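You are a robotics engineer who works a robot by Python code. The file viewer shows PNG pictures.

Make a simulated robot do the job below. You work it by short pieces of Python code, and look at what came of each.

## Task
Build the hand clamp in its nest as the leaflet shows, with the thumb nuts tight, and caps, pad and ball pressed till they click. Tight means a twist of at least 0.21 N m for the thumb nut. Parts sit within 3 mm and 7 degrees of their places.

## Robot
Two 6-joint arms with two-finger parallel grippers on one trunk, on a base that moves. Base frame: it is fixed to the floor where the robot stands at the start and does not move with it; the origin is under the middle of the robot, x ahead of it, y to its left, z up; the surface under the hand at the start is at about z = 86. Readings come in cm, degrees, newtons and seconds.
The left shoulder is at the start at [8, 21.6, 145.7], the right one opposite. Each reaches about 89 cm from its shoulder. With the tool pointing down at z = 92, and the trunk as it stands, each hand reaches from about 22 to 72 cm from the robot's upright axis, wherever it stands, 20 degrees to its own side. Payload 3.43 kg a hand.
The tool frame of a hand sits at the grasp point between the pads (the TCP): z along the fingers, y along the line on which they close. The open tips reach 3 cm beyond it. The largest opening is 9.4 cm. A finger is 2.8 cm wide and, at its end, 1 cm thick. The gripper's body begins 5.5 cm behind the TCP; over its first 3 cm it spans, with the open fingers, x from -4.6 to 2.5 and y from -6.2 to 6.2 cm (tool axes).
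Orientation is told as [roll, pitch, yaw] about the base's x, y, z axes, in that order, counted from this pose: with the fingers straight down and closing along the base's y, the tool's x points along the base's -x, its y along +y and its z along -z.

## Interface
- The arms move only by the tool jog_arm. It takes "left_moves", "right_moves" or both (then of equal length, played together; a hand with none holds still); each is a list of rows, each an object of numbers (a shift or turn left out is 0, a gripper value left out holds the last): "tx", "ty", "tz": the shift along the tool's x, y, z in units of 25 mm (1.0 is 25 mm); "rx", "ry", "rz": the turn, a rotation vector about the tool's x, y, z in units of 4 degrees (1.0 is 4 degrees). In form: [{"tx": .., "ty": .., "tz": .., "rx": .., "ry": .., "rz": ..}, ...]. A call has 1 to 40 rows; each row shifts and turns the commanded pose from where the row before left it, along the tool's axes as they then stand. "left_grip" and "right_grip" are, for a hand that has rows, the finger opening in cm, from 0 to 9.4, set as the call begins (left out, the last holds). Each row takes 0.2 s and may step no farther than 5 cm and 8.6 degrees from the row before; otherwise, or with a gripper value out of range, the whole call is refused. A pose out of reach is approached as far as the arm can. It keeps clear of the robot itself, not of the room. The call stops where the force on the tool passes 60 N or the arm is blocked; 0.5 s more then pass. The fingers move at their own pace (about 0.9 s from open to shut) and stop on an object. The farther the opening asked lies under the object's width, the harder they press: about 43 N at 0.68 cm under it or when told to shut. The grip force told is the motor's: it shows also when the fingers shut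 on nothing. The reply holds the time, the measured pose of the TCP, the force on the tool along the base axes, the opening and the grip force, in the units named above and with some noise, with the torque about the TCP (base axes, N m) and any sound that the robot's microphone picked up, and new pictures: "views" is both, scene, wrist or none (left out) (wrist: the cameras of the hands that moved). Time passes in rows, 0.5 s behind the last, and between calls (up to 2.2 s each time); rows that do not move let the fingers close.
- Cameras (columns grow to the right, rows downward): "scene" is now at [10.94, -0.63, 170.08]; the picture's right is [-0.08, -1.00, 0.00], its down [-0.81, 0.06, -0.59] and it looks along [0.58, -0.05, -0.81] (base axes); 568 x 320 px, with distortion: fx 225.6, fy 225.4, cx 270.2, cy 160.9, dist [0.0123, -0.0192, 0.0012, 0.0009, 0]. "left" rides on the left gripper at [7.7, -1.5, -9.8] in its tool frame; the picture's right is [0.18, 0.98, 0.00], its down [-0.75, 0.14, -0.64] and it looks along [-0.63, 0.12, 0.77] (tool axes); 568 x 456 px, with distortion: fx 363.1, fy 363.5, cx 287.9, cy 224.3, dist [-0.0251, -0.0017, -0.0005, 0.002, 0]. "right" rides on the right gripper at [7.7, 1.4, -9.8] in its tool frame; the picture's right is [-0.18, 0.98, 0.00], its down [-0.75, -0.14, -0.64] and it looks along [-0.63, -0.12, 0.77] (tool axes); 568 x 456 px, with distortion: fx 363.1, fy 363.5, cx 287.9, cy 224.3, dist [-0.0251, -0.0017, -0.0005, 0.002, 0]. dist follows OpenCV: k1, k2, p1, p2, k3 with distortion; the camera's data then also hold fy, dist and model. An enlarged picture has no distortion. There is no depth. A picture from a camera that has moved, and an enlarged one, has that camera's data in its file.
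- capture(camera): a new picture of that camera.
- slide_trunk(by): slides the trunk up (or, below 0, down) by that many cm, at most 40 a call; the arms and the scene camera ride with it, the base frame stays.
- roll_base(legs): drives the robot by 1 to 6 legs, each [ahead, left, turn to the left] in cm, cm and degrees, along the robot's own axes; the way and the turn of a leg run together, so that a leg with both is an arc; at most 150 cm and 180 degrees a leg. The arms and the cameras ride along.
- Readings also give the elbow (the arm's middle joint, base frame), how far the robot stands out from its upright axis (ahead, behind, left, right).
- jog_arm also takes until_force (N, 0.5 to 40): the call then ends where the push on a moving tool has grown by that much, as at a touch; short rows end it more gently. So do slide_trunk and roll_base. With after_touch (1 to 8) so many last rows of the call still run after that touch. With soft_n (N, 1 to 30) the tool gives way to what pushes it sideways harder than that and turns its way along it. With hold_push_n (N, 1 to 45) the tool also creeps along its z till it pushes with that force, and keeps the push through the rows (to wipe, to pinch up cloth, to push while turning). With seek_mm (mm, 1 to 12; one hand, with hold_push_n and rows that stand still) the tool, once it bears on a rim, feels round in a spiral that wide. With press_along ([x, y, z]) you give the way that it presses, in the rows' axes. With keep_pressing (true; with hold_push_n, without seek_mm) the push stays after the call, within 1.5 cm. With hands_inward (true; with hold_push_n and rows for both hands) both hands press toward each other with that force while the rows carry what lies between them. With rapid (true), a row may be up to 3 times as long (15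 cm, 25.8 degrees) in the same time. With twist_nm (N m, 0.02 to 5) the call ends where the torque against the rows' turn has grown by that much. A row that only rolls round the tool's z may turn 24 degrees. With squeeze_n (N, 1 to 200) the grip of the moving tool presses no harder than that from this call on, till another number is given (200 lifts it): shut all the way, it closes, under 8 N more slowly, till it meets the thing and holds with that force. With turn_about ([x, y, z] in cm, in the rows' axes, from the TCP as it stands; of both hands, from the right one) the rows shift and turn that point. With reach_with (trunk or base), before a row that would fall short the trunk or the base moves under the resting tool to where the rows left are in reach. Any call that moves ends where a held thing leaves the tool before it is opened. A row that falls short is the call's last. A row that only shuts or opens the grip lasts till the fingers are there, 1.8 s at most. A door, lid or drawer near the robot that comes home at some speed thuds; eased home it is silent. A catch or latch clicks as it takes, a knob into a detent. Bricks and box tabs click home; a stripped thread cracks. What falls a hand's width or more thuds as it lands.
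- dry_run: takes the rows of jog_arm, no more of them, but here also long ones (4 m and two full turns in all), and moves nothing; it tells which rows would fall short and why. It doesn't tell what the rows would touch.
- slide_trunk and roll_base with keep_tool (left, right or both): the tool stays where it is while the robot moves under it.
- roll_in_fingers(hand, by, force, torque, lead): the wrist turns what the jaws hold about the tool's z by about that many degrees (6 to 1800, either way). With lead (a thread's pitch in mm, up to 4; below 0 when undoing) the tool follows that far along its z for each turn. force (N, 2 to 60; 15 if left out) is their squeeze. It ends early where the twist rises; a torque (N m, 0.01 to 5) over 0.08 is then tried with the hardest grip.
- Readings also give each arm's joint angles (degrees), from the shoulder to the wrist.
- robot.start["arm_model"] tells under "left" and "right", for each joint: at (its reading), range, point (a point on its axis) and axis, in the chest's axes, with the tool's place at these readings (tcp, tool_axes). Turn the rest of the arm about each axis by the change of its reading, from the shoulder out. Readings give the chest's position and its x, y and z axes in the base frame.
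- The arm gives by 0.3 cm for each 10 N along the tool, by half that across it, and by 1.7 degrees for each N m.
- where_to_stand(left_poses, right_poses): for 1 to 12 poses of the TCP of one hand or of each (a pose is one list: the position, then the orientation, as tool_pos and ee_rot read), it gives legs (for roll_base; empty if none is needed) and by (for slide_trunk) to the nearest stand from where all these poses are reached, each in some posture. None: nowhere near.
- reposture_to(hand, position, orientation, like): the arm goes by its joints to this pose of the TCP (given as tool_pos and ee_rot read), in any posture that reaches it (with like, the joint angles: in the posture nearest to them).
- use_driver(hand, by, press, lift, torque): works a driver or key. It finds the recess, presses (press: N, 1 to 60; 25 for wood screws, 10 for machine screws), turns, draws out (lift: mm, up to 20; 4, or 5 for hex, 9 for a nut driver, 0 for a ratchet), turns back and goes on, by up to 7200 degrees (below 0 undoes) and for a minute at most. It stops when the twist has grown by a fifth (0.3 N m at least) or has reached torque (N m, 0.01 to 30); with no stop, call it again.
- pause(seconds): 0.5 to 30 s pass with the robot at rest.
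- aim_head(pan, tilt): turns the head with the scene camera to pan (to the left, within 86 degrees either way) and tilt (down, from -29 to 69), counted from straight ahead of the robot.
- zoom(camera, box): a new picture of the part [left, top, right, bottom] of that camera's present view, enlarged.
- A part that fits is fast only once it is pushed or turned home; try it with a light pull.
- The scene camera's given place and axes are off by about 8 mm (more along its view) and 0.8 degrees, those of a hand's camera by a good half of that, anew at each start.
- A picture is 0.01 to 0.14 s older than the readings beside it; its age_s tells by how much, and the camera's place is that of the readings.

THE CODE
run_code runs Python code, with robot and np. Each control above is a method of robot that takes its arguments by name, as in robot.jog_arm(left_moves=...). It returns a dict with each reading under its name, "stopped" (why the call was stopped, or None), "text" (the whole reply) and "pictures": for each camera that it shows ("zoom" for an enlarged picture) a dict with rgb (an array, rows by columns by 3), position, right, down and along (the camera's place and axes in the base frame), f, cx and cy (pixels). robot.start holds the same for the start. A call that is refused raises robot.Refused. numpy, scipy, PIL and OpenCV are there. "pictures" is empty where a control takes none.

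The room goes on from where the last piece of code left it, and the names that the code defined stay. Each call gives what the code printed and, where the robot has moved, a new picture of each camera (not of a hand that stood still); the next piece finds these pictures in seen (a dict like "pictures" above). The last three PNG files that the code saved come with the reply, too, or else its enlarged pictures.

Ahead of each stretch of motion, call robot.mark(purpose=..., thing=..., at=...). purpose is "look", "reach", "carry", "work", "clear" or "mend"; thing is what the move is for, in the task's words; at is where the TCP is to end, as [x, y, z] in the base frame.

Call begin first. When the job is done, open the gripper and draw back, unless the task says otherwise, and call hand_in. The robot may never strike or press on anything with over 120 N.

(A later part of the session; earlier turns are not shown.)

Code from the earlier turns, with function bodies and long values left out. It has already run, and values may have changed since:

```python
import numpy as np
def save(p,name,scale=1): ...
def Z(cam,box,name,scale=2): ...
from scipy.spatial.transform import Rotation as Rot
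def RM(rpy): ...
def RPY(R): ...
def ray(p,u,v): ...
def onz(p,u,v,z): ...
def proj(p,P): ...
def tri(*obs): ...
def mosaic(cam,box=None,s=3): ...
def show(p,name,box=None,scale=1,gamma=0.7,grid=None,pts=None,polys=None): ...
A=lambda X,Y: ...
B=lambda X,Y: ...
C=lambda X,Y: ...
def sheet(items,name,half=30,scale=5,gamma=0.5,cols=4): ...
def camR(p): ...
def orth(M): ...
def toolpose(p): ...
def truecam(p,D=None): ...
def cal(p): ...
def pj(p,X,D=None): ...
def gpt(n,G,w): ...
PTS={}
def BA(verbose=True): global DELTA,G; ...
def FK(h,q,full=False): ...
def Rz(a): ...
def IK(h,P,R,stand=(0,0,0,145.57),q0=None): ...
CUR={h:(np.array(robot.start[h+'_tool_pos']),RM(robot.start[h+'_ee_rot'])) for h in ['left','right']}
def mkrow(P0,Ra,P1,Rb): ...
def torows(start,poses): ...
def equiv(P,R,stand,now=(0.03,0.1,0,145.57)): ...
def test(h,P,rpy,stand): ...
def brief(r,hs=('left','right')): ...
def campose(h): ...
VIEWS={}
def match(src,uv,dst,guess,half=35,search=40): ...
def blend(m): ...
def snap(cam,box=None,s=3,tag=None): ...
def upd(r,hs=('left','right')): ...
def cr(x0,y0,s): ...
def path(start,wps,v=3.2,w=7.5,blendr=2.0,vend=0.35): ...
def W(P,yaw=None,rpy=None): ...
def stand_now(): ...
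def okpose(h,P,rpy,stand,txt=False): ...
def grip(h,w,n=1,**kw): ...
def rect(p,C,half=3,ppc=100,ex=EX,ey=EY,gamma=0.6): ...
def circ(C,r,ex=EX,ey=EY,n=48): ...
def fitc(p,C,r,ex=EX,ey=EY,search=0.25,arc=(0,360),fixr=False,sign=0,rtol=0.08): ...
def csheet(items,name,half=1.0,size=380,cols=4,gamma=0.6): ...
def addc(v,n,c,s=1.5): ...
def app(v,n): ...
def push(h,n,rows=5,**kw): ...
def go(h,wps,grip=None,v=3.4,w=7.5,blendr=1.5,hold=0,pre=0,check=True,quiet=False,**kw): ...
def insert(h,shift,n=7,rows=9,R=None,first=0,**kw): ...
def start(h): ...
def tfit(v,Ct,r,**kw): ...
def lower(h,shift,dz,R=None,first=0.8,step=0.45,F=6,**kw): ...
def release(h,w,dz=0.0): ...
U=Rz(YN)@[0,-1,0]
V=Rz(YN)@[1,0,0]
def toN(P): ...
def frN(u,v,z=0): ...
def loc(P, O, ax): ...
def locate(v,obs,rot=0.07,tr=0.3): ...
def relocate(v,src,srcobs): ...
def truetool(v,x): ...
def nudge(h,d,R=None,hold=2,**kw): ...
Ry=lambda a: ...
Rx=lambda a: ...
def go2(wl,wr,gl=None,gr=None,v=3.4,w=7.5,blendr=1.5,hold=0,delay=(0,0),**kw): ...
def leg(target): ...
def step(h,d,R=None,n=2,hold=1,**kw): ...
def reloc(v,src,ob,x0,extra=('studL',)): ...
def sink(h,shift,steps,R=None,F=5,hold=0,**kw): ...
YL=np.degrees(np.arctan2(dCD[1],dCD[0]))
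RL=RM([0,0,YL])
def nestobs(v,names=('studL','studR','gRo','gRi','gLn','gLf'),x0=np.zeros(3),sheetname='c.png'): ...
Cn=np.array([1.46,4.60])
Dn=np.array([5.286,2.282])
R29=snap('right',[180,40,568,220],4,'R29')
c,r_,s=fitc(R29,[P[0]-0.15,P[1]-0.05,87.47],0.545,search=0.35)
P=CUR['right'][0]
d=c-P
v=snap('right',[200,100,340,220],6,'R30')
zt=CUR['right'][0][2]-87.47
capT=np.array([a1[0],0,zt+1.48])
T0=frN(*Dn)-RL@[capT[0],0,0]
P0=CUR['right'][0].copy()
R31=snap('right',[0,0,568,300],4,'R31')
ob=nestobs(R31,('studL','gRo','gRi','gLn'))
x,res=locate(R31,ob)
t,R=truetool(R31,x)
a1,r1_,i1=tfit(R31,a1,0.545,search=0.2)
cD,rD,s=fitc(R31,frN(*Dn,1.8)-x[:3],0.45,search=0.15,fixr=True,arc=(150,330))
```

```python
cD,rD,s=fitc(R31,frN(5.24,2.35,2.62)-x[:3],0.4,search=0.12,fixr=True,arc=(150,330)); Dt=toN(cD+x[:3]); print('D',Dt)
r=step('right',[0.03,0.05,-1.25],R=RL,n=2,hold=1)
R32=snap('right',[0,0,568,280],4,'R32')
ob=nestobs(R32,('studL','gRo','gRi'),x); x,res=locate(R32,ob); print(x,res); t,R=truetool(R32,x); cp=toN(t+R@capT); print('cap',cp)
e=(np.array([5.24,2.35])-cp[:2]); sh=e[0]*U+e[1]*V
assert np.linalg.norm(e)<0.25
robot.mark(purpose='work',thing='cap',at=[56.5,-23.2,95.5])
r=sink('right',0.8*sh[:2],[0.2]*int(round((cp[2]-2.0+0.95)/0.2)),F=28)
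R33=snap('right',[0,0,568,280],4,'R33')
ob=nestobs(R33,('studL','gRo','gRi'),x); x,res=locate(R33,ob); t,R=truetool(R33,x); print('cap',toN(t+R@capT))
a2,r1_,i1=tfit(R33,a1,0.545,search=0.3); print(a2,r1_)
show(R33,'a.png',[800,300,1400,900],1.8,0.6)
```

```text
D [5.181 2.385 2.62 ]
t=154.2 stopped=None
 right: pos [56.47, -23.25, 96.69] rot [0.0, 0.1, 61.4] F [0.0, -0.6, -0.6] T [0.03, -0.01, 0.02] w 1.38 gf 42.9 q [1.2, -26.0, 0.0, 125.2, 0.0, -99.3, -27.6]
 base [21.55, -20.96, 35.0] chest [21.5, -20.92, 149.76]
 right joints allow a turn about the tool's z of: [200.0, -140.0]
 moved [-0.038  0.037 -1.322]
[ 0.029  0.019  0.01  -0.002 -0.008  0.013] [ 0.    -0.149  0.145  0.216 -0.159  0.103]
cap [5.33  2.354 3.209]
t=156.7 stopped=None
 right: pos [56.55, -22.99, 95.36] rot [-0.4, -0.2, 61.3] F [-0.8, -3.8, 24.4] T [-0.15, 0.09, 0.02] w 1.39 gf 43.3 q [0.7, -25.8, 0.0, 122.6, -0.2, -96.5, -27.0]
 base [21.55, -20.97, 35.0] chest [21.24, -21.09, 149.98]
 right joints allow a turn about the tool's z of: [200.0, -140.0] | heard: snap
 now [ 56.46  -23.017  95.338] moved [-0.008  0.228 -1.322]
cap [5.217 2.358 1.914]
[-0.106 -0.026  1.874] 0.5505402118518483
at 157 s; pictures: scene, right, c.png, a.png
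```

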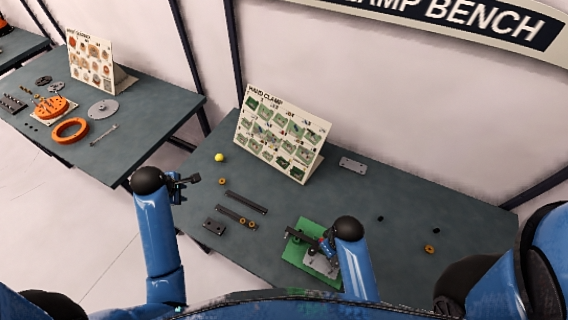

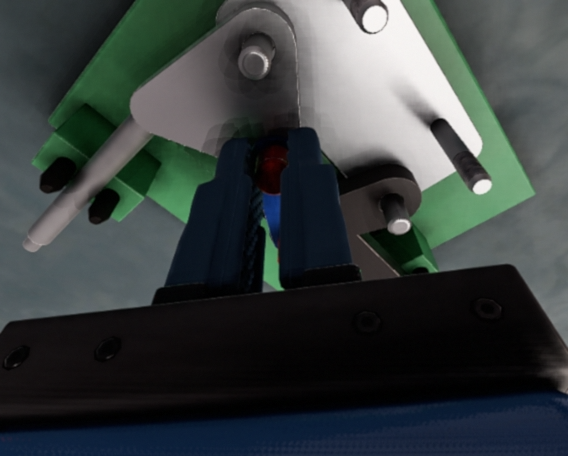

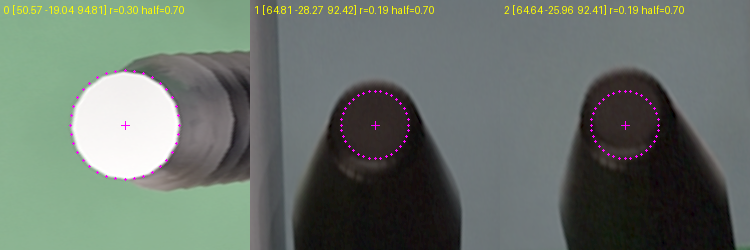

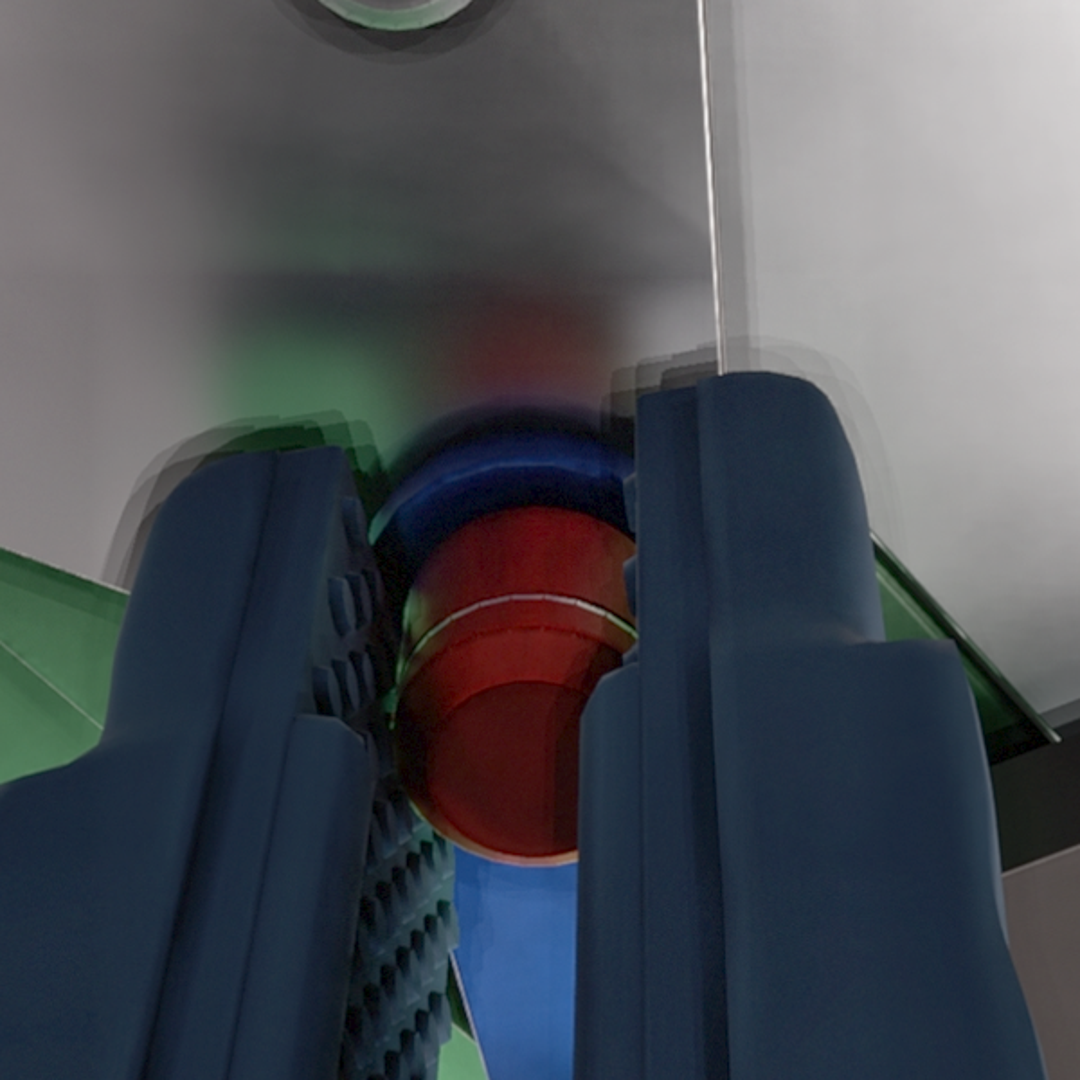

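```python
robot.mark(purpose="work",thing="red cap",at=[56.5,-23.0,95.5])
r=step('right',[0,0,1.0],n=3,hold=2)
print(r['text'])
v=snap('right',tag='capD'); show(v,'a.png')
```

```text
t=157.8 stopped=None
 right: pos [56.53, -23.03, 95.39] rot [0.0, 0.2, 61.4] F [-1.5, -1.7, -2.3] T [-0.01, -0.01, 0.02] w 1.36 gf 43.3 q [0.9, -25.8, 0.0, 122.7, 0.0, -97.0, -27.4]
 base [21.55, -20.96, 35.0] chest [21.55, -20.93, 149.79]
 right joints allow a turn about the tool's z of: [200.0, -140.0]
 moved [ 0.044 -0.005 -0.02 ]
time_s: 157.8
left_tool_pos: [44.16, 27.74, 107.82]
left_ee_rot: [-19.8, 1.0, 127.4]
left_contact_force: [-0.1, -1.6, -0.2]
left_mean force: [-0.03, 0.09, 0.09]
left_torque: [-0.03, -0.02, -0.01]
left_width: 3.11
left_gripper_force: 0.1
left_joint angles: [9.6, -1.1, 0.0, 122.8, 3.4, -102.1, 84.2]
left_elbow: [18.0, 3.47, 113.65]
right_tool_pos: [56.53, -23.03, 95.39]
right_ee_rot: [0.0, 0.2, 61.4]
right_contact_force: [-1.5, -1.7, -2.3]
right_mean force: [-1.55, -0.77, -2.05]
right_torque: [-0.01, -0.01, 0.02]
right_width: 1.36
right_gripper_force: 43.3
right_joint angles: [0.9, -25.8, 0.0, 122.7, 0.0, -97.0, -27.4]
right_elbow: [30.25, -40.76, 115.64]
right joints allow a turn about the tool's z of: [200.0, -140.0]
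trunk travel left (down, up): [-83.1, 0.9]
robot x, y, heading: [21.55, -20.96, 35.0]
stands out: [50.0, 39.2, 34.1, 37.6]
chest position: [21.55, -20.93, 149.79]
chest axes: [[0.819, 0.5737, -0.0001], [-0.5737, 0.819, 0.0001], [0.0001, -0.0001, 1.0]]
head pan, tilt: [-4.5, 54.1]
at 158 s; pictures: scene, a.png
```

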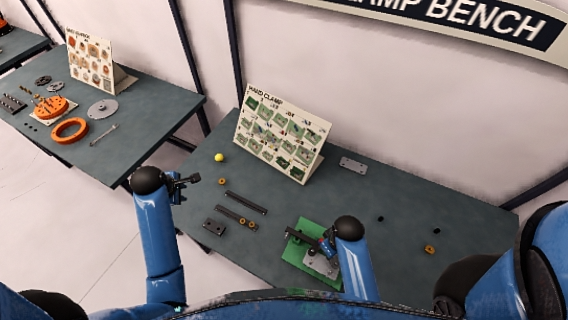

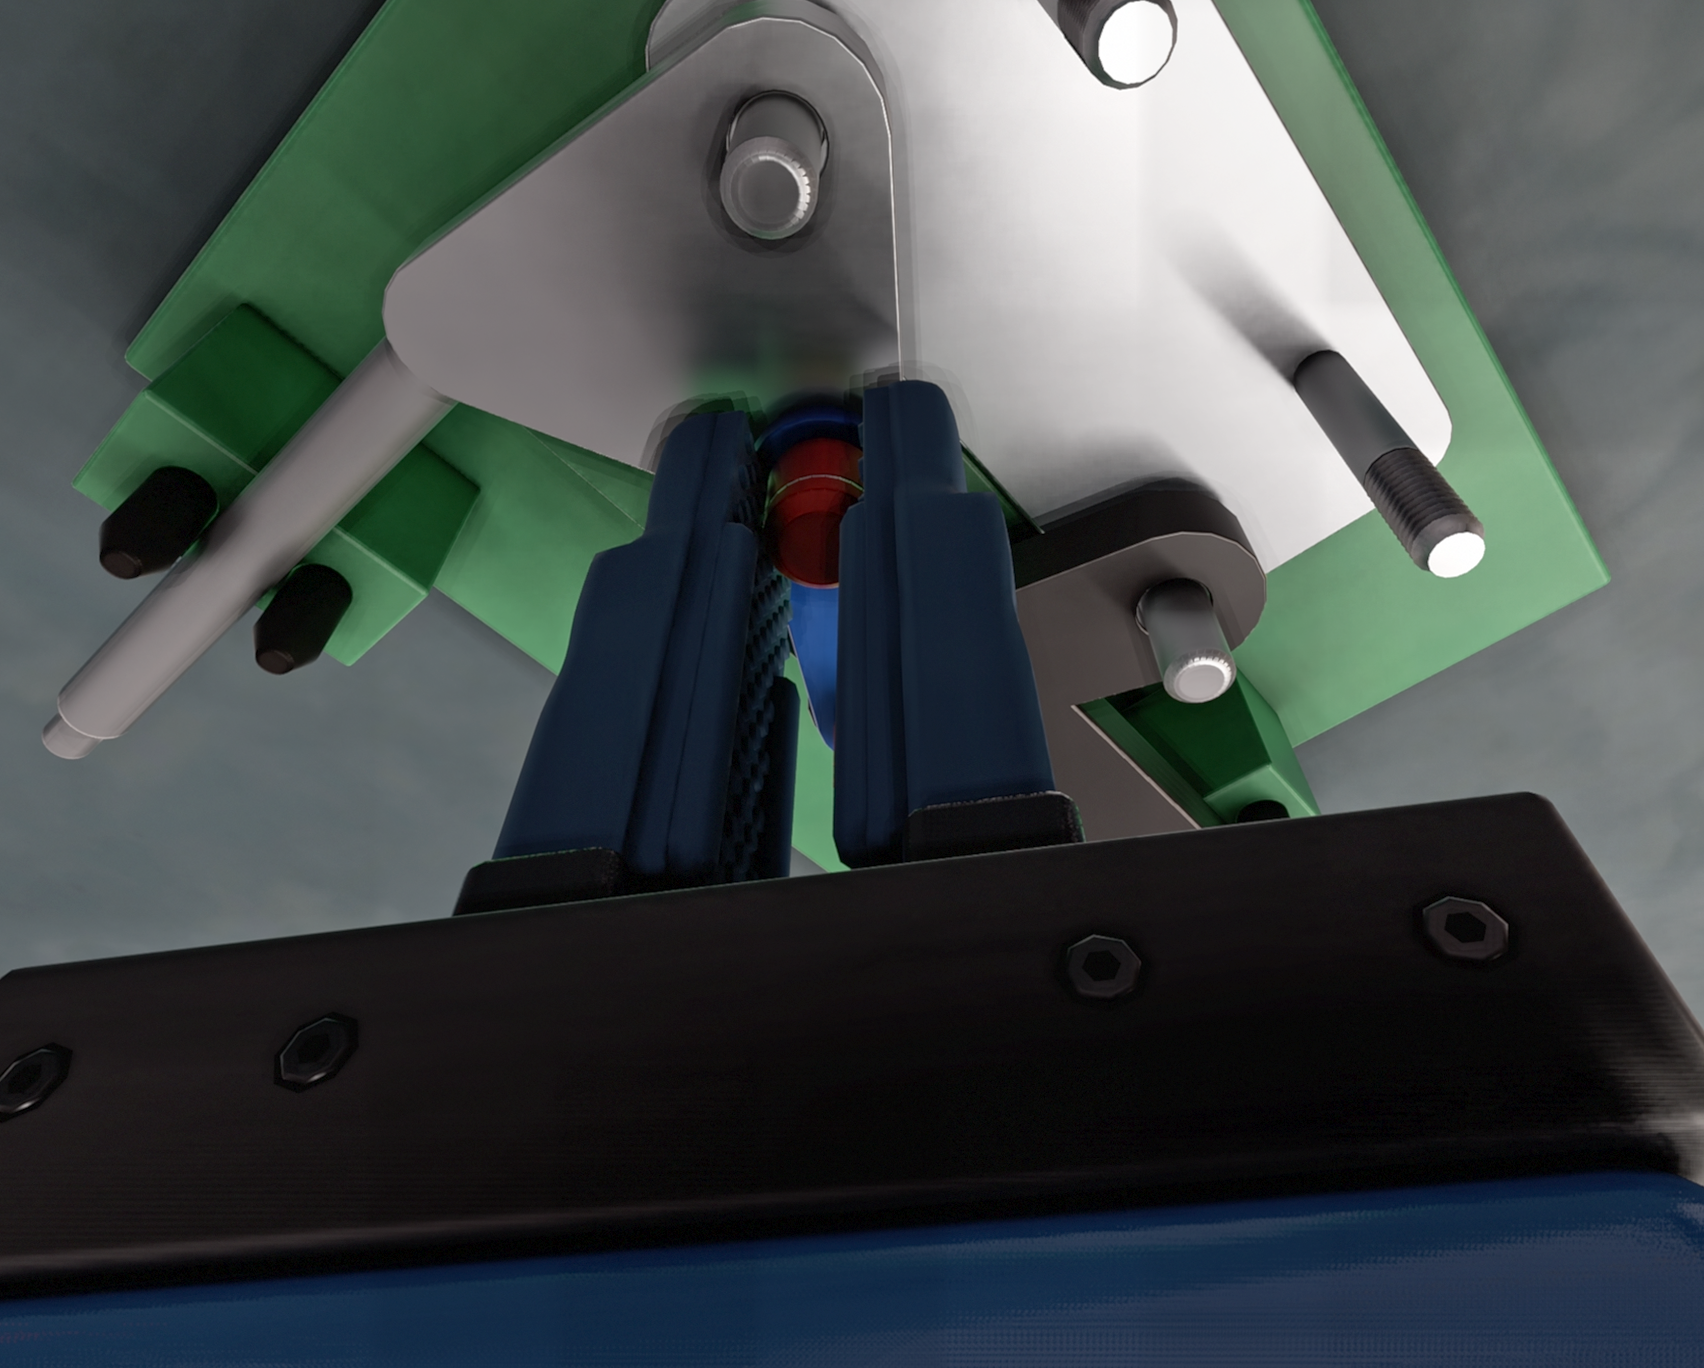

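```python
robot.mark(purpose="clear",thing="red cap",at=[56.5,-23.0,98.5])
r=release('right',2.9)
s=snap('scene',box=[180,130,460,310],s=6,tag='S_w3')
pts={k:PTS[k] for k in ['w3','w4','nut1','nut2','sp1','cv1','cv2','cv3','cv4']}
show(s,'a.png')
for k,P in pts.items(): print(k,pj(s,P))
```

```text
t=158.6 stopped=None
 right: pos [56.62, -23.01, 95.38] rot [0.0, 0.1, 61.4] F [-0.8, 0.2, -0.3] T [0.0, -0.01, 0.02] w 2.85 gf 0.0 q [1.0, -25.7, 0.0, 122.9, 0.0, -97.1, -27.4]
 base [21.55, -20.96, 35.0] chest [21.54, -20.91, 149.81]
 right joints allow a turn about the tool's z of: [200.0, -140.0]
w3 [375.132 544.171]
w4 [430.089 564.725]
nut1 [251.156 305.225]
nut2 [1494.569  712.708]
sp1 [1206.725  524.777]
cv1 [1002.344  178.867]
cv2 [1086.327  211.526]
cv3 [977.073 205.151]
cv4 [1087.39   249.077]
at 159 s; pictures: scene, right, a.png
```

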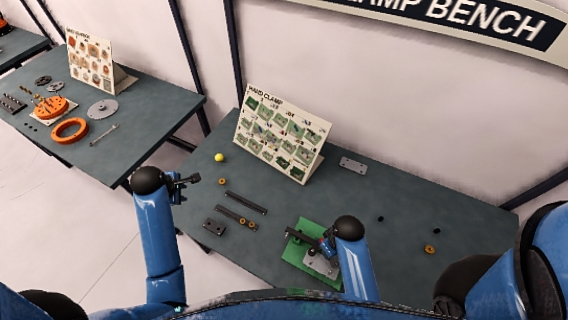

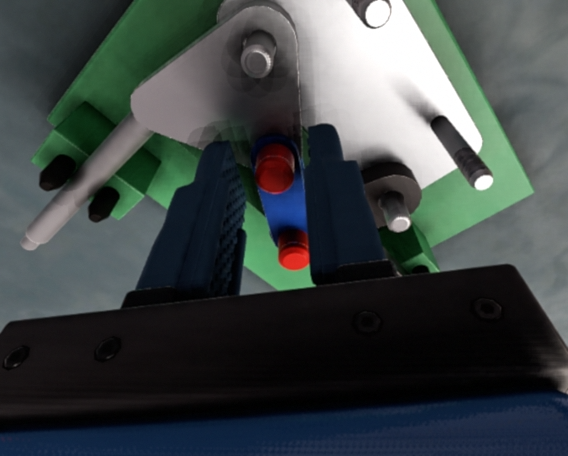

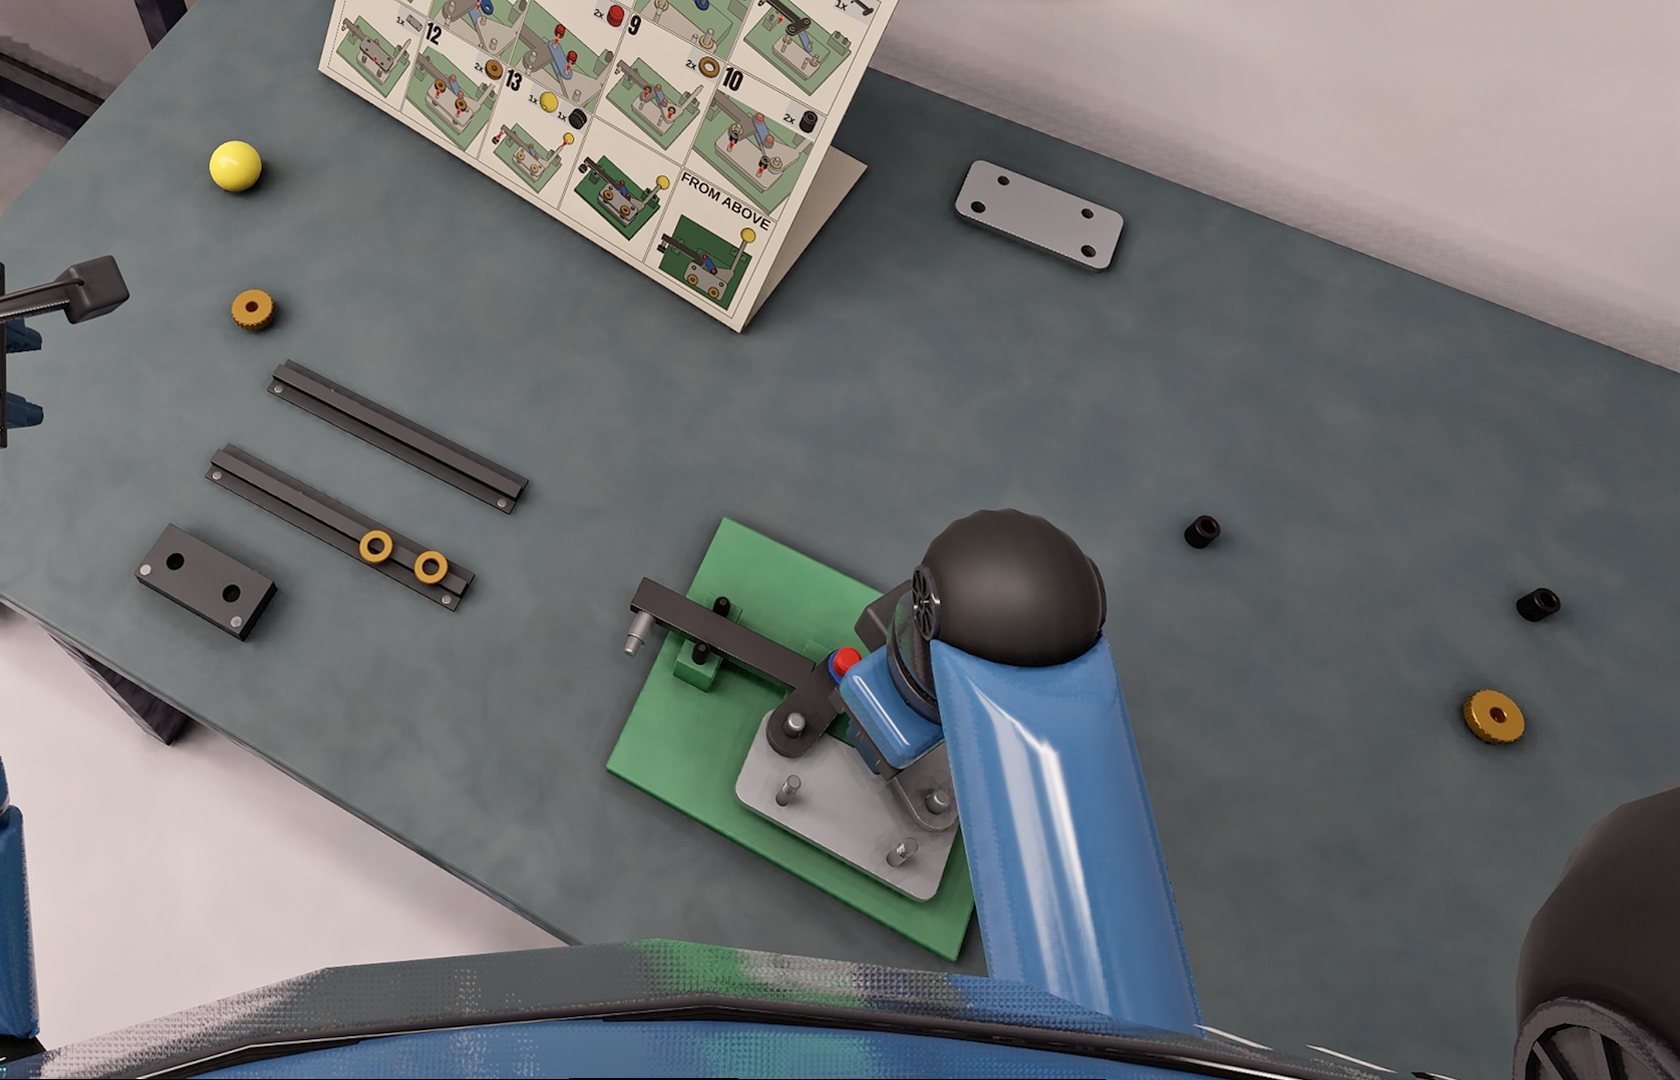

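```python
robot.mark(purpose="reach",thing="washer",at=[52.5,6.55,89.9])
P0=CUR['right'][0]
r=go('right',[W([P0[0],P0[1],99.2],61.4),W([52.6,3.0,98.5],90),W([52.5,6.55,95.0],92.6),W([52.5,6.55,91.6],92.6)],grip=3.4,hold=2,squeeze_n=20)
v=snap('right',tag='R_w4'); 
c,rr,sc=fitc(v,PTS['w4'],1.045,search=0.5,fixr=True); t,R=toolpose(v); print(c,t,R.T@(c-t))
c3,rr,sc=fitc(v,PTS['w3'],1.045,search=0.5,fixr=True); print(c3)
show(v,'a.png',polys=[pj(v,circ(c,1.045)),pj(v,circ(c3,1.045))])
```

```text
t=162.1 stopped=None
 right: pos [52.33, 6.61, 91.5] rot [0.1, 0.4, 92.7] F [0.4, 0.6, -0.4] T [-0.03, -0.02, 0.01] w 3.41 gf 0.1 q [-38.5, 10.9, 0.0, 80.4, 0.0, -91.7, -19.1]
 base [21.55, -20.97, 35.0] chest [21.55, -20.89, 149.81]
 right joints allow a turn about the tool's z of: [190.0, -150.0]
 off [-0.187 -0.016 -0.123] [-0.355  0.132  0.003] 16 rows
[52.393  6.593 87.333] [52.313  6.534 91.477] [-0.08  -0.093  4.143]
[51.727 10.468 87.327]
at 162 s; pictures: scene, right, a.png
```

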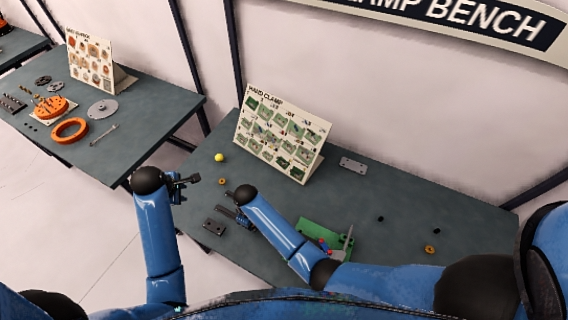

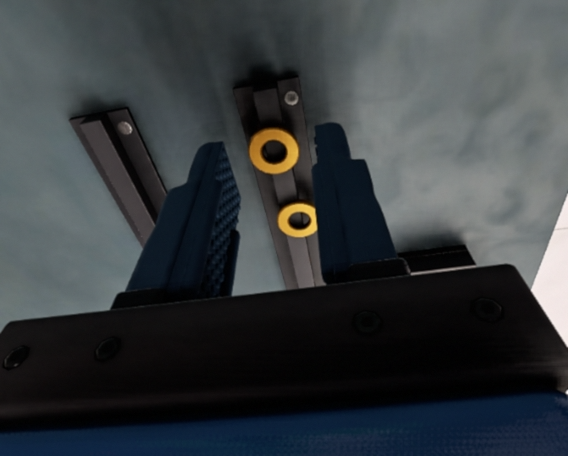

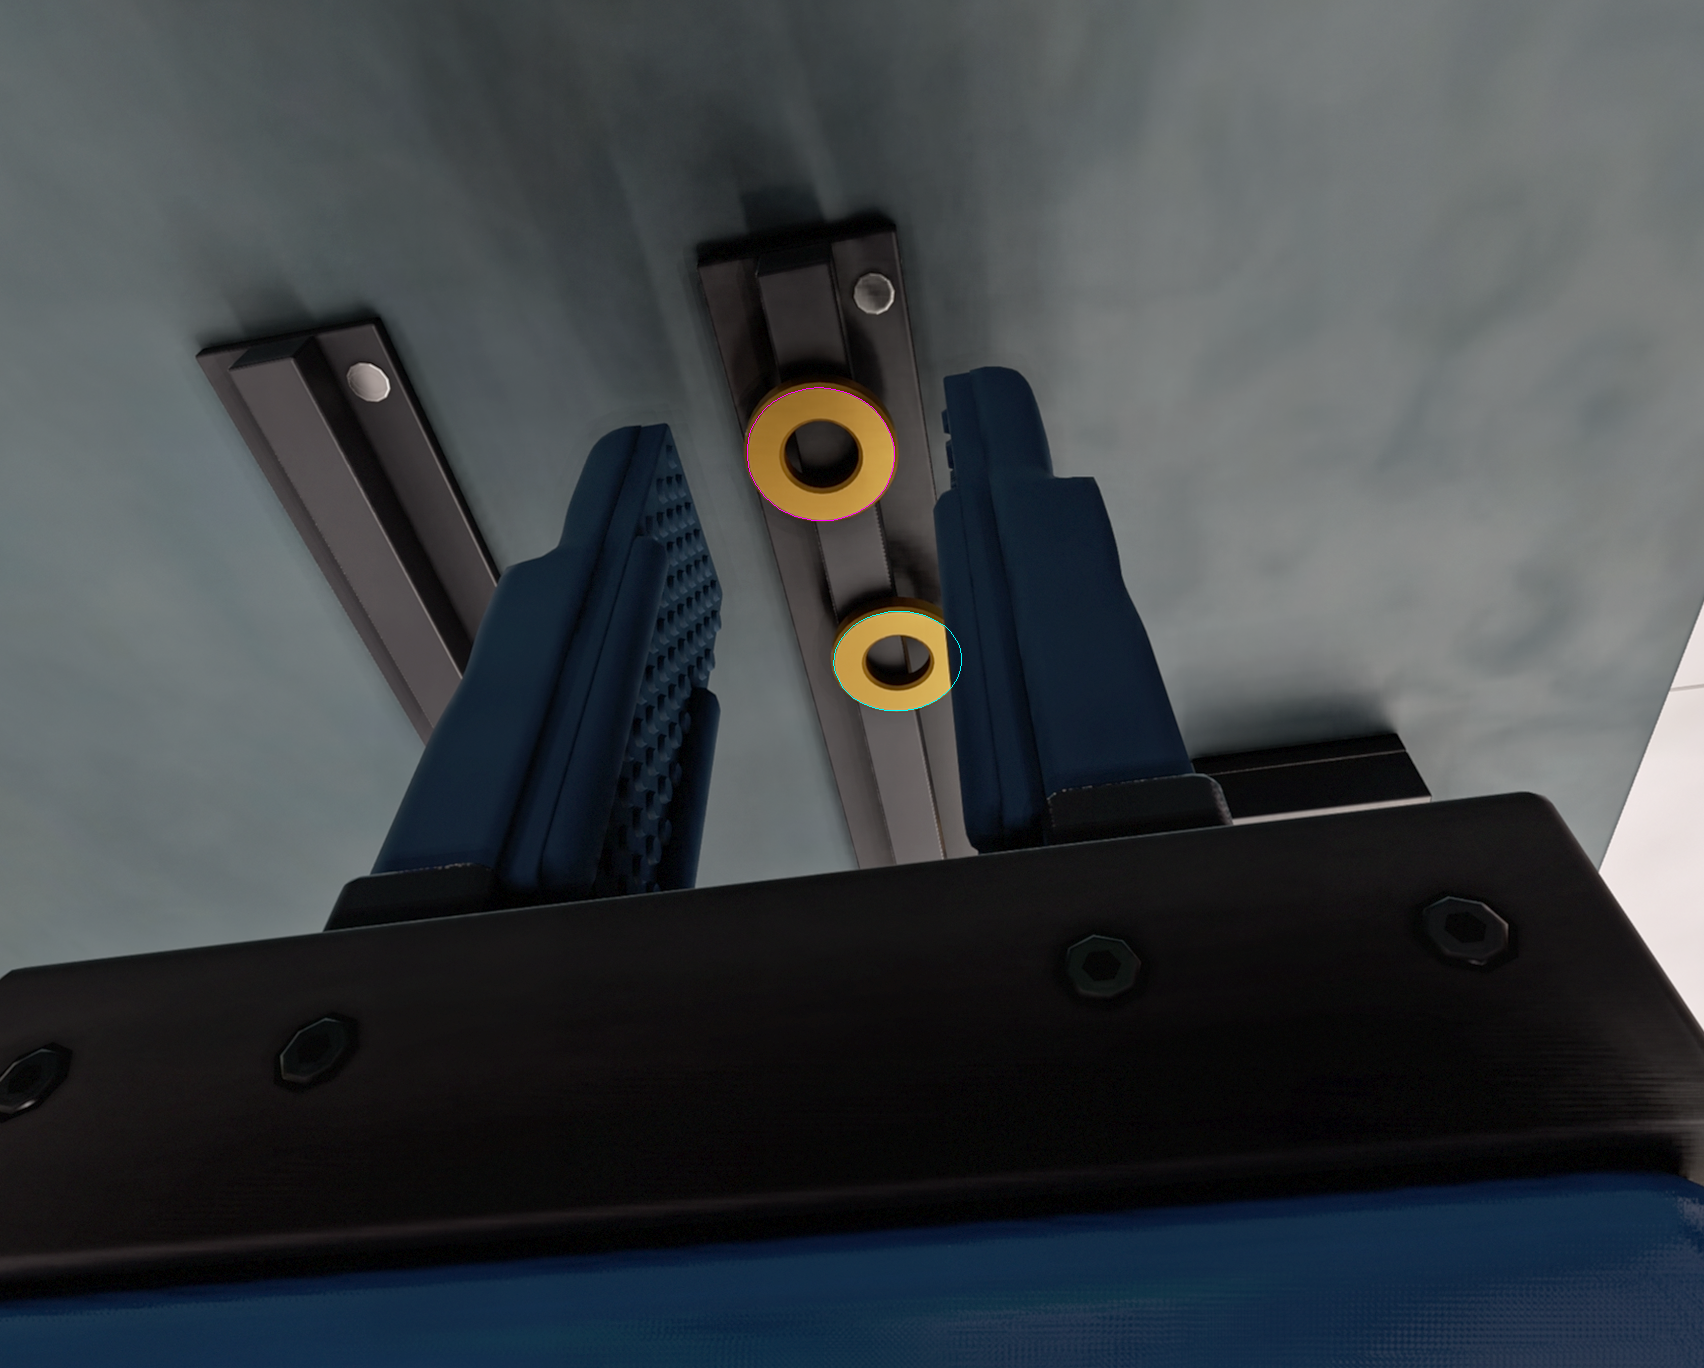

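```python
r=step('right',[0.04,0.04,-1.65],n=2,hold=1)
v=snap('right',tag='R_w4b')
ct,rr,it=tfit(v,[0,0,2.55],1.045,search=0.4,fixr=False); print(ct,rr); t,R=toolpose(v); print(t)
c,rr,sc=fitc(v,PTS['w4'],1.045,search=0.5,fixr=True); print(c,R.T@(c-t))
show(v,'a.png',box=[400,200,1300,900],polys=[pj(v,circ(c,1.045))])
```

```text
t=162.7 stopped=None
 right: pos [52.55, 6.52, 89.97] rot [0.1, 0.4, 92.6] F [0.3, 0.8, -1.0] T [-0.03, -0.01, 0.01] w 3.41 gf 0.2 q [-38.3, 11.5, 0.0, 76.8, 0.0, -88.7, -19.3]
 base [21.55, -20.96, 35.0] chest [21.56, -20.88, 149.81]
 right joints allow a turn about the tool's z of: [190.0, -150.0]
 moved [ 0.198 -0.006 -1.508]
[0.004 0.079 2.55 ] 1.0337299703577316
[52.511  6.529 89.969]
[52.435  6.556 87.333] [-0.05   0.068  2.636]
at 163 s; pictures: scene, right, a.png
```

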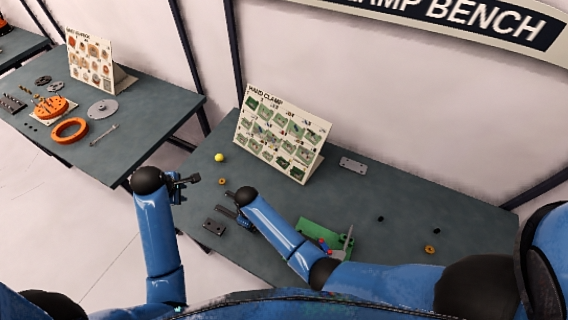

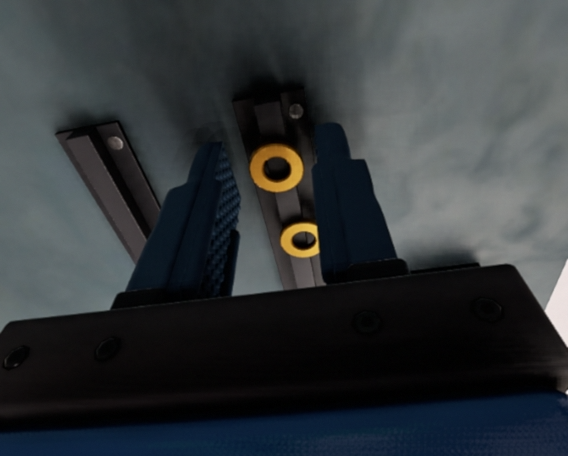

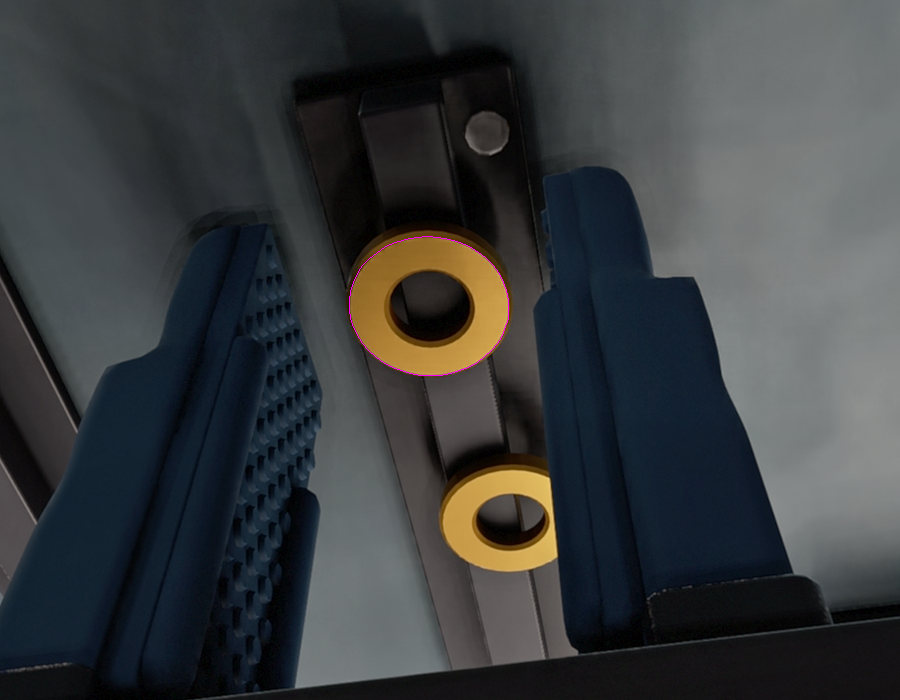

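```python
r=grip('right',0,squeeze_n=20)
v=snap('right',tag='R_w4c')
ct,rr,it=tfit(v,[0,0,2.636],1.045,search=0.4,fixr=False); print(ct,rr)
ct2,rr2,it2=tfit(v,[0,0,2.636],0.58,search=0.3,fixr=False); print(ct2,rr2)
csheet([it,it2],'a.png',size=500)
```

```text
t=164.3 stopped=None
 right: pos [52.58, 6.58, 90.11] rot [0.1, 0.5, 92.6] F [0.0, 0.0, -0.8] T [0.0, -0.04, 0.04] w 2.07 gf 21.0 q [-38.3, 11.5, 0.0, 76.8, 0.0, -88.9, -19.3]
 base [21.55, -20.96, 35.0] chest [21.55, -20.9, 149.81]
 right joints allow a turn about the tool's z of: [190.0, -150.0]
[-0.113 -0.013  2.636] 1.0538507477570342
[-0.106 -0.015  2.636] 0.5982367985393535
at 164 s; pictures: scene, right, a.png
```

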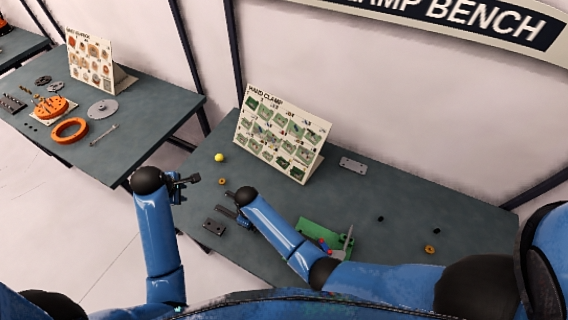

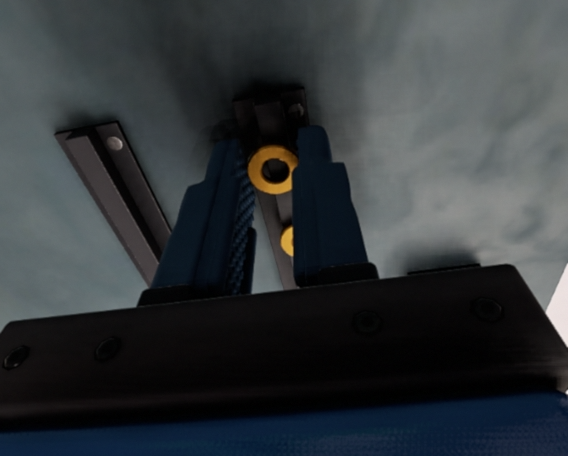

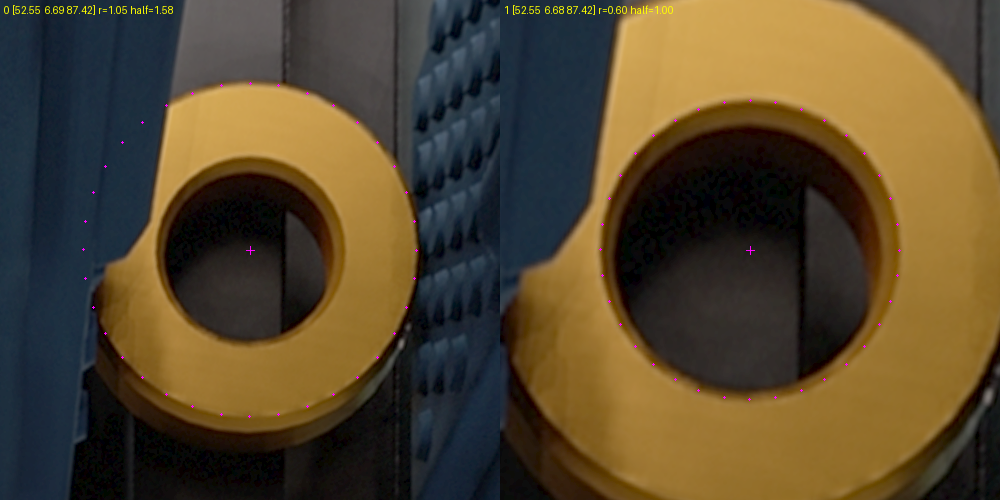

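```python
A=frN(0,0,3.3); B=frN(8.70,0,3.3); print(A,B)
cw=np.array([-0.095,-0.013,2.9])
R=RM([0,0,22.6]); Pt=A-R@cw; print(Pt)
robot.mark(purpose="carry",thing="washer",at=[float(Pt[0]),float(Pt[1]),94.9])
P0=CUR['right'][0]
r=go('right',[W([P0[0],P0[1],93.5],92.6),W([52.9,0,98.3],75),W([Pt[0],Pt[1]+1.0,98.6],24),W([Pt[0],Pt[1],97.5],22.6)],hold=2)
v=snap('right',tag='R_wA')
ct,rr,it=tfit(v,[-0.1,0,2.6],1.045,search=0.3,fixr=False); print(ct,rr)
show(v,'a.png',pts=[pj(v,PTS[n]) for n in ('studL','studR','gRo','gRi','gLn','gLf')]+[pj(v,A),pj(v,B)])
```

```text
[ 53.905 -17.988  93.407] [ 54.306 -26.679  93.407]
[ 53.813 -18.013  96.307]
t=167.4 stopped=None
 right: pos [53.94, -17.92, 97.16] rot [0.0, 0.2, 22.8] F [-0.1, -0.2, -0.6] T [-0.01, -0.02, -0.01] w 2.07 gf 19.9 q [-14.9, -23.2, 0.0, 124.5, 0.1, -101.4, 27.1]
 base [21.55, -20.96, 35.0] chest [21.55, -20.9, 149.81]
 right joints allow a turn about the tool's z of: [140.0, -200.0]
 off [ 0.054  0.081 -0.281] [0.036 0.145 0.227] 15 rows
[-0.1   -0.004  2.6  ] 1.0544554898012775
at 167 s; pictures: scene, right, a.png
```

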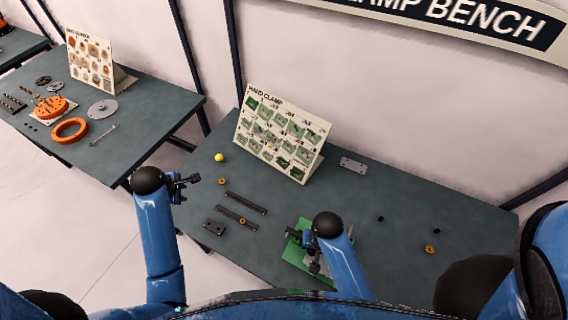

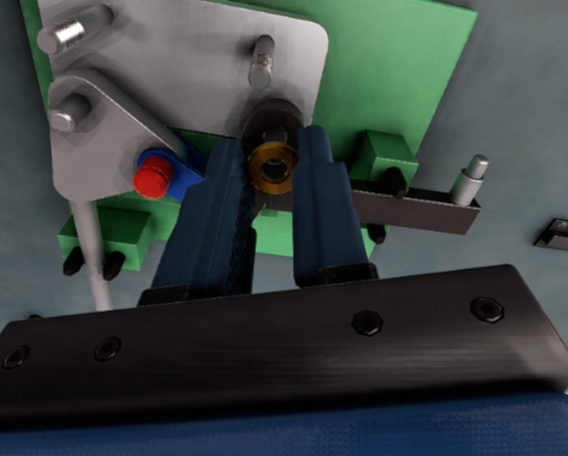

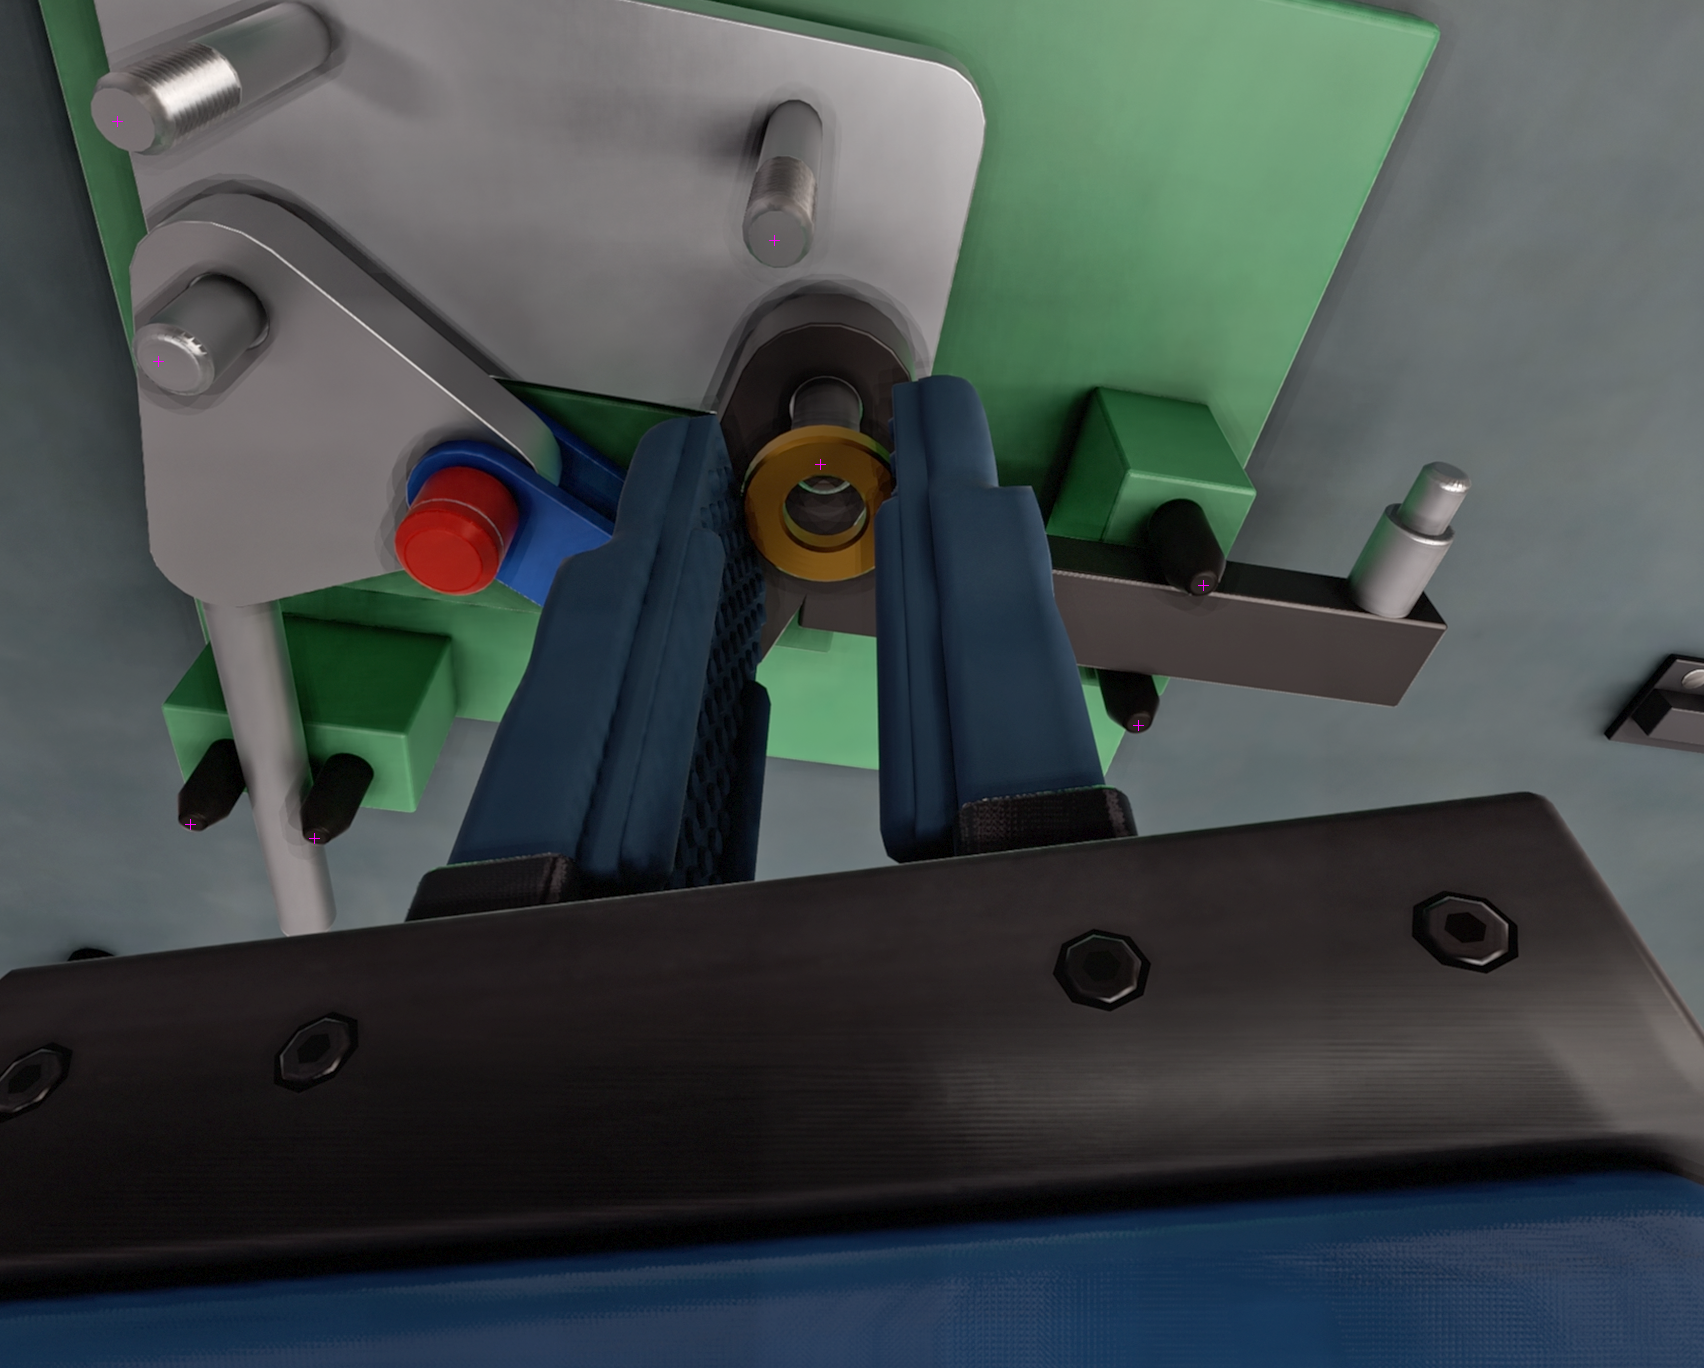

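```python
ob=nestobs(v); x,res=locate(v,ob); print(x,res)
t,R=truetool(v,x); print('true',t,RPY(R))
cw=np.array([-0.085,-0.008,2.88]); Wc=t+R@cw; print('washer bottom',Wc,toN(Wc))
c,rr,sc=fitc(v,B-x[:3],0.335,search=0.2,fixr=True); print('B',toN(c+x[:3]))
csheet([(v,c,rr)],'a.png')
```

```text
[-0.004 -0.01   0.082  0.008 -0.019  0.024] [-0.28  -0.716  0.147  0.159  0.668  0.533 -0.08   0.231  0.02   0.183
 -0.231  0.625]
true [ 53.863 -17.942  97.301] [ 0.089  0.1   22.851]
washer bottom [ 53.938 -17.914  94.421] [-0.073  0.036  4.313]
B [8.58  0.083 3.3  ]
at 167 s; pictures: c.png, a.png
```

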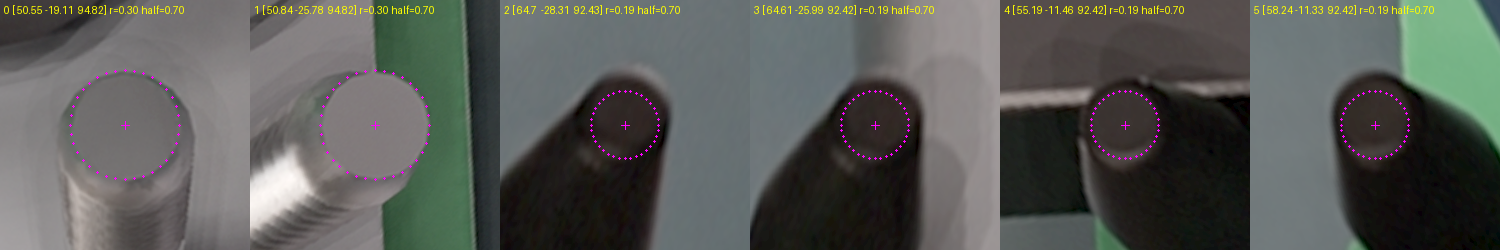

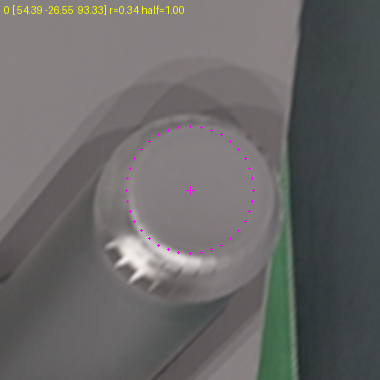

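```python
def tri(vs):
    """vs: list of (view, x, point in stated frame) -> least squares intersection in the true frame"""
    M=np.zeros((3,3)); b=np.zeros(3); rays=[]
    for v_,x_,c_ in vs:
        o,Rc=truecam(v_); t_,_=toolpose(v_); dR=Rot.from_rotvec(np.radians(x_[3:])).as_matrix()
        o2=t_+x_[:3]+dR@(o-t_); d=dR@(np.asarray(c_)-o); d/=np.linalg.norm(d)
        Q=np.eye(3)-np.outer(d,d); M+=Q; b+=Q@o2; rays.append((o2,Q))
    X=np.linalg.solve(M,b); return X,[round(float(np.linalg.norm(Q@(X-o2))),3) for o2,Q in rays]
vD=VIEWS['capD']; obD=nestobs(vD,names=('studL','studR','gRo','gRi')); xD,res=locate(vD,obD); print(xD,res)
cA,_,_=fitc(vD,A-xD[:3],0.335,search=0.2,fixr=True); cB,_,_=fitc(vD,B-xD[:3],0.335,search=0.2,fixr=True)
print(toN(cA+xD[:3]),toN(cB+xD[:3]))
X,e=tri([(v,x,c),(vD,xD,cB)]); print(toN(X),e)
csheet([(vD,cA,0.335),(vD,cB,0.335)],'a.png')
```

```text
[ 0.062 -0.07   0.001  0.034  0.014  0.078] [ 0.709  0.554 -1.085 -0.675  0.961  0.396  0.629  0.376]
[-0.08   0.077  3.3  ] [8.59  0.067 3.3  ]
[8.587 0.083 3.29 ] [0.01, 0.01]
at 167 s; pictures: c.png, a.png
```

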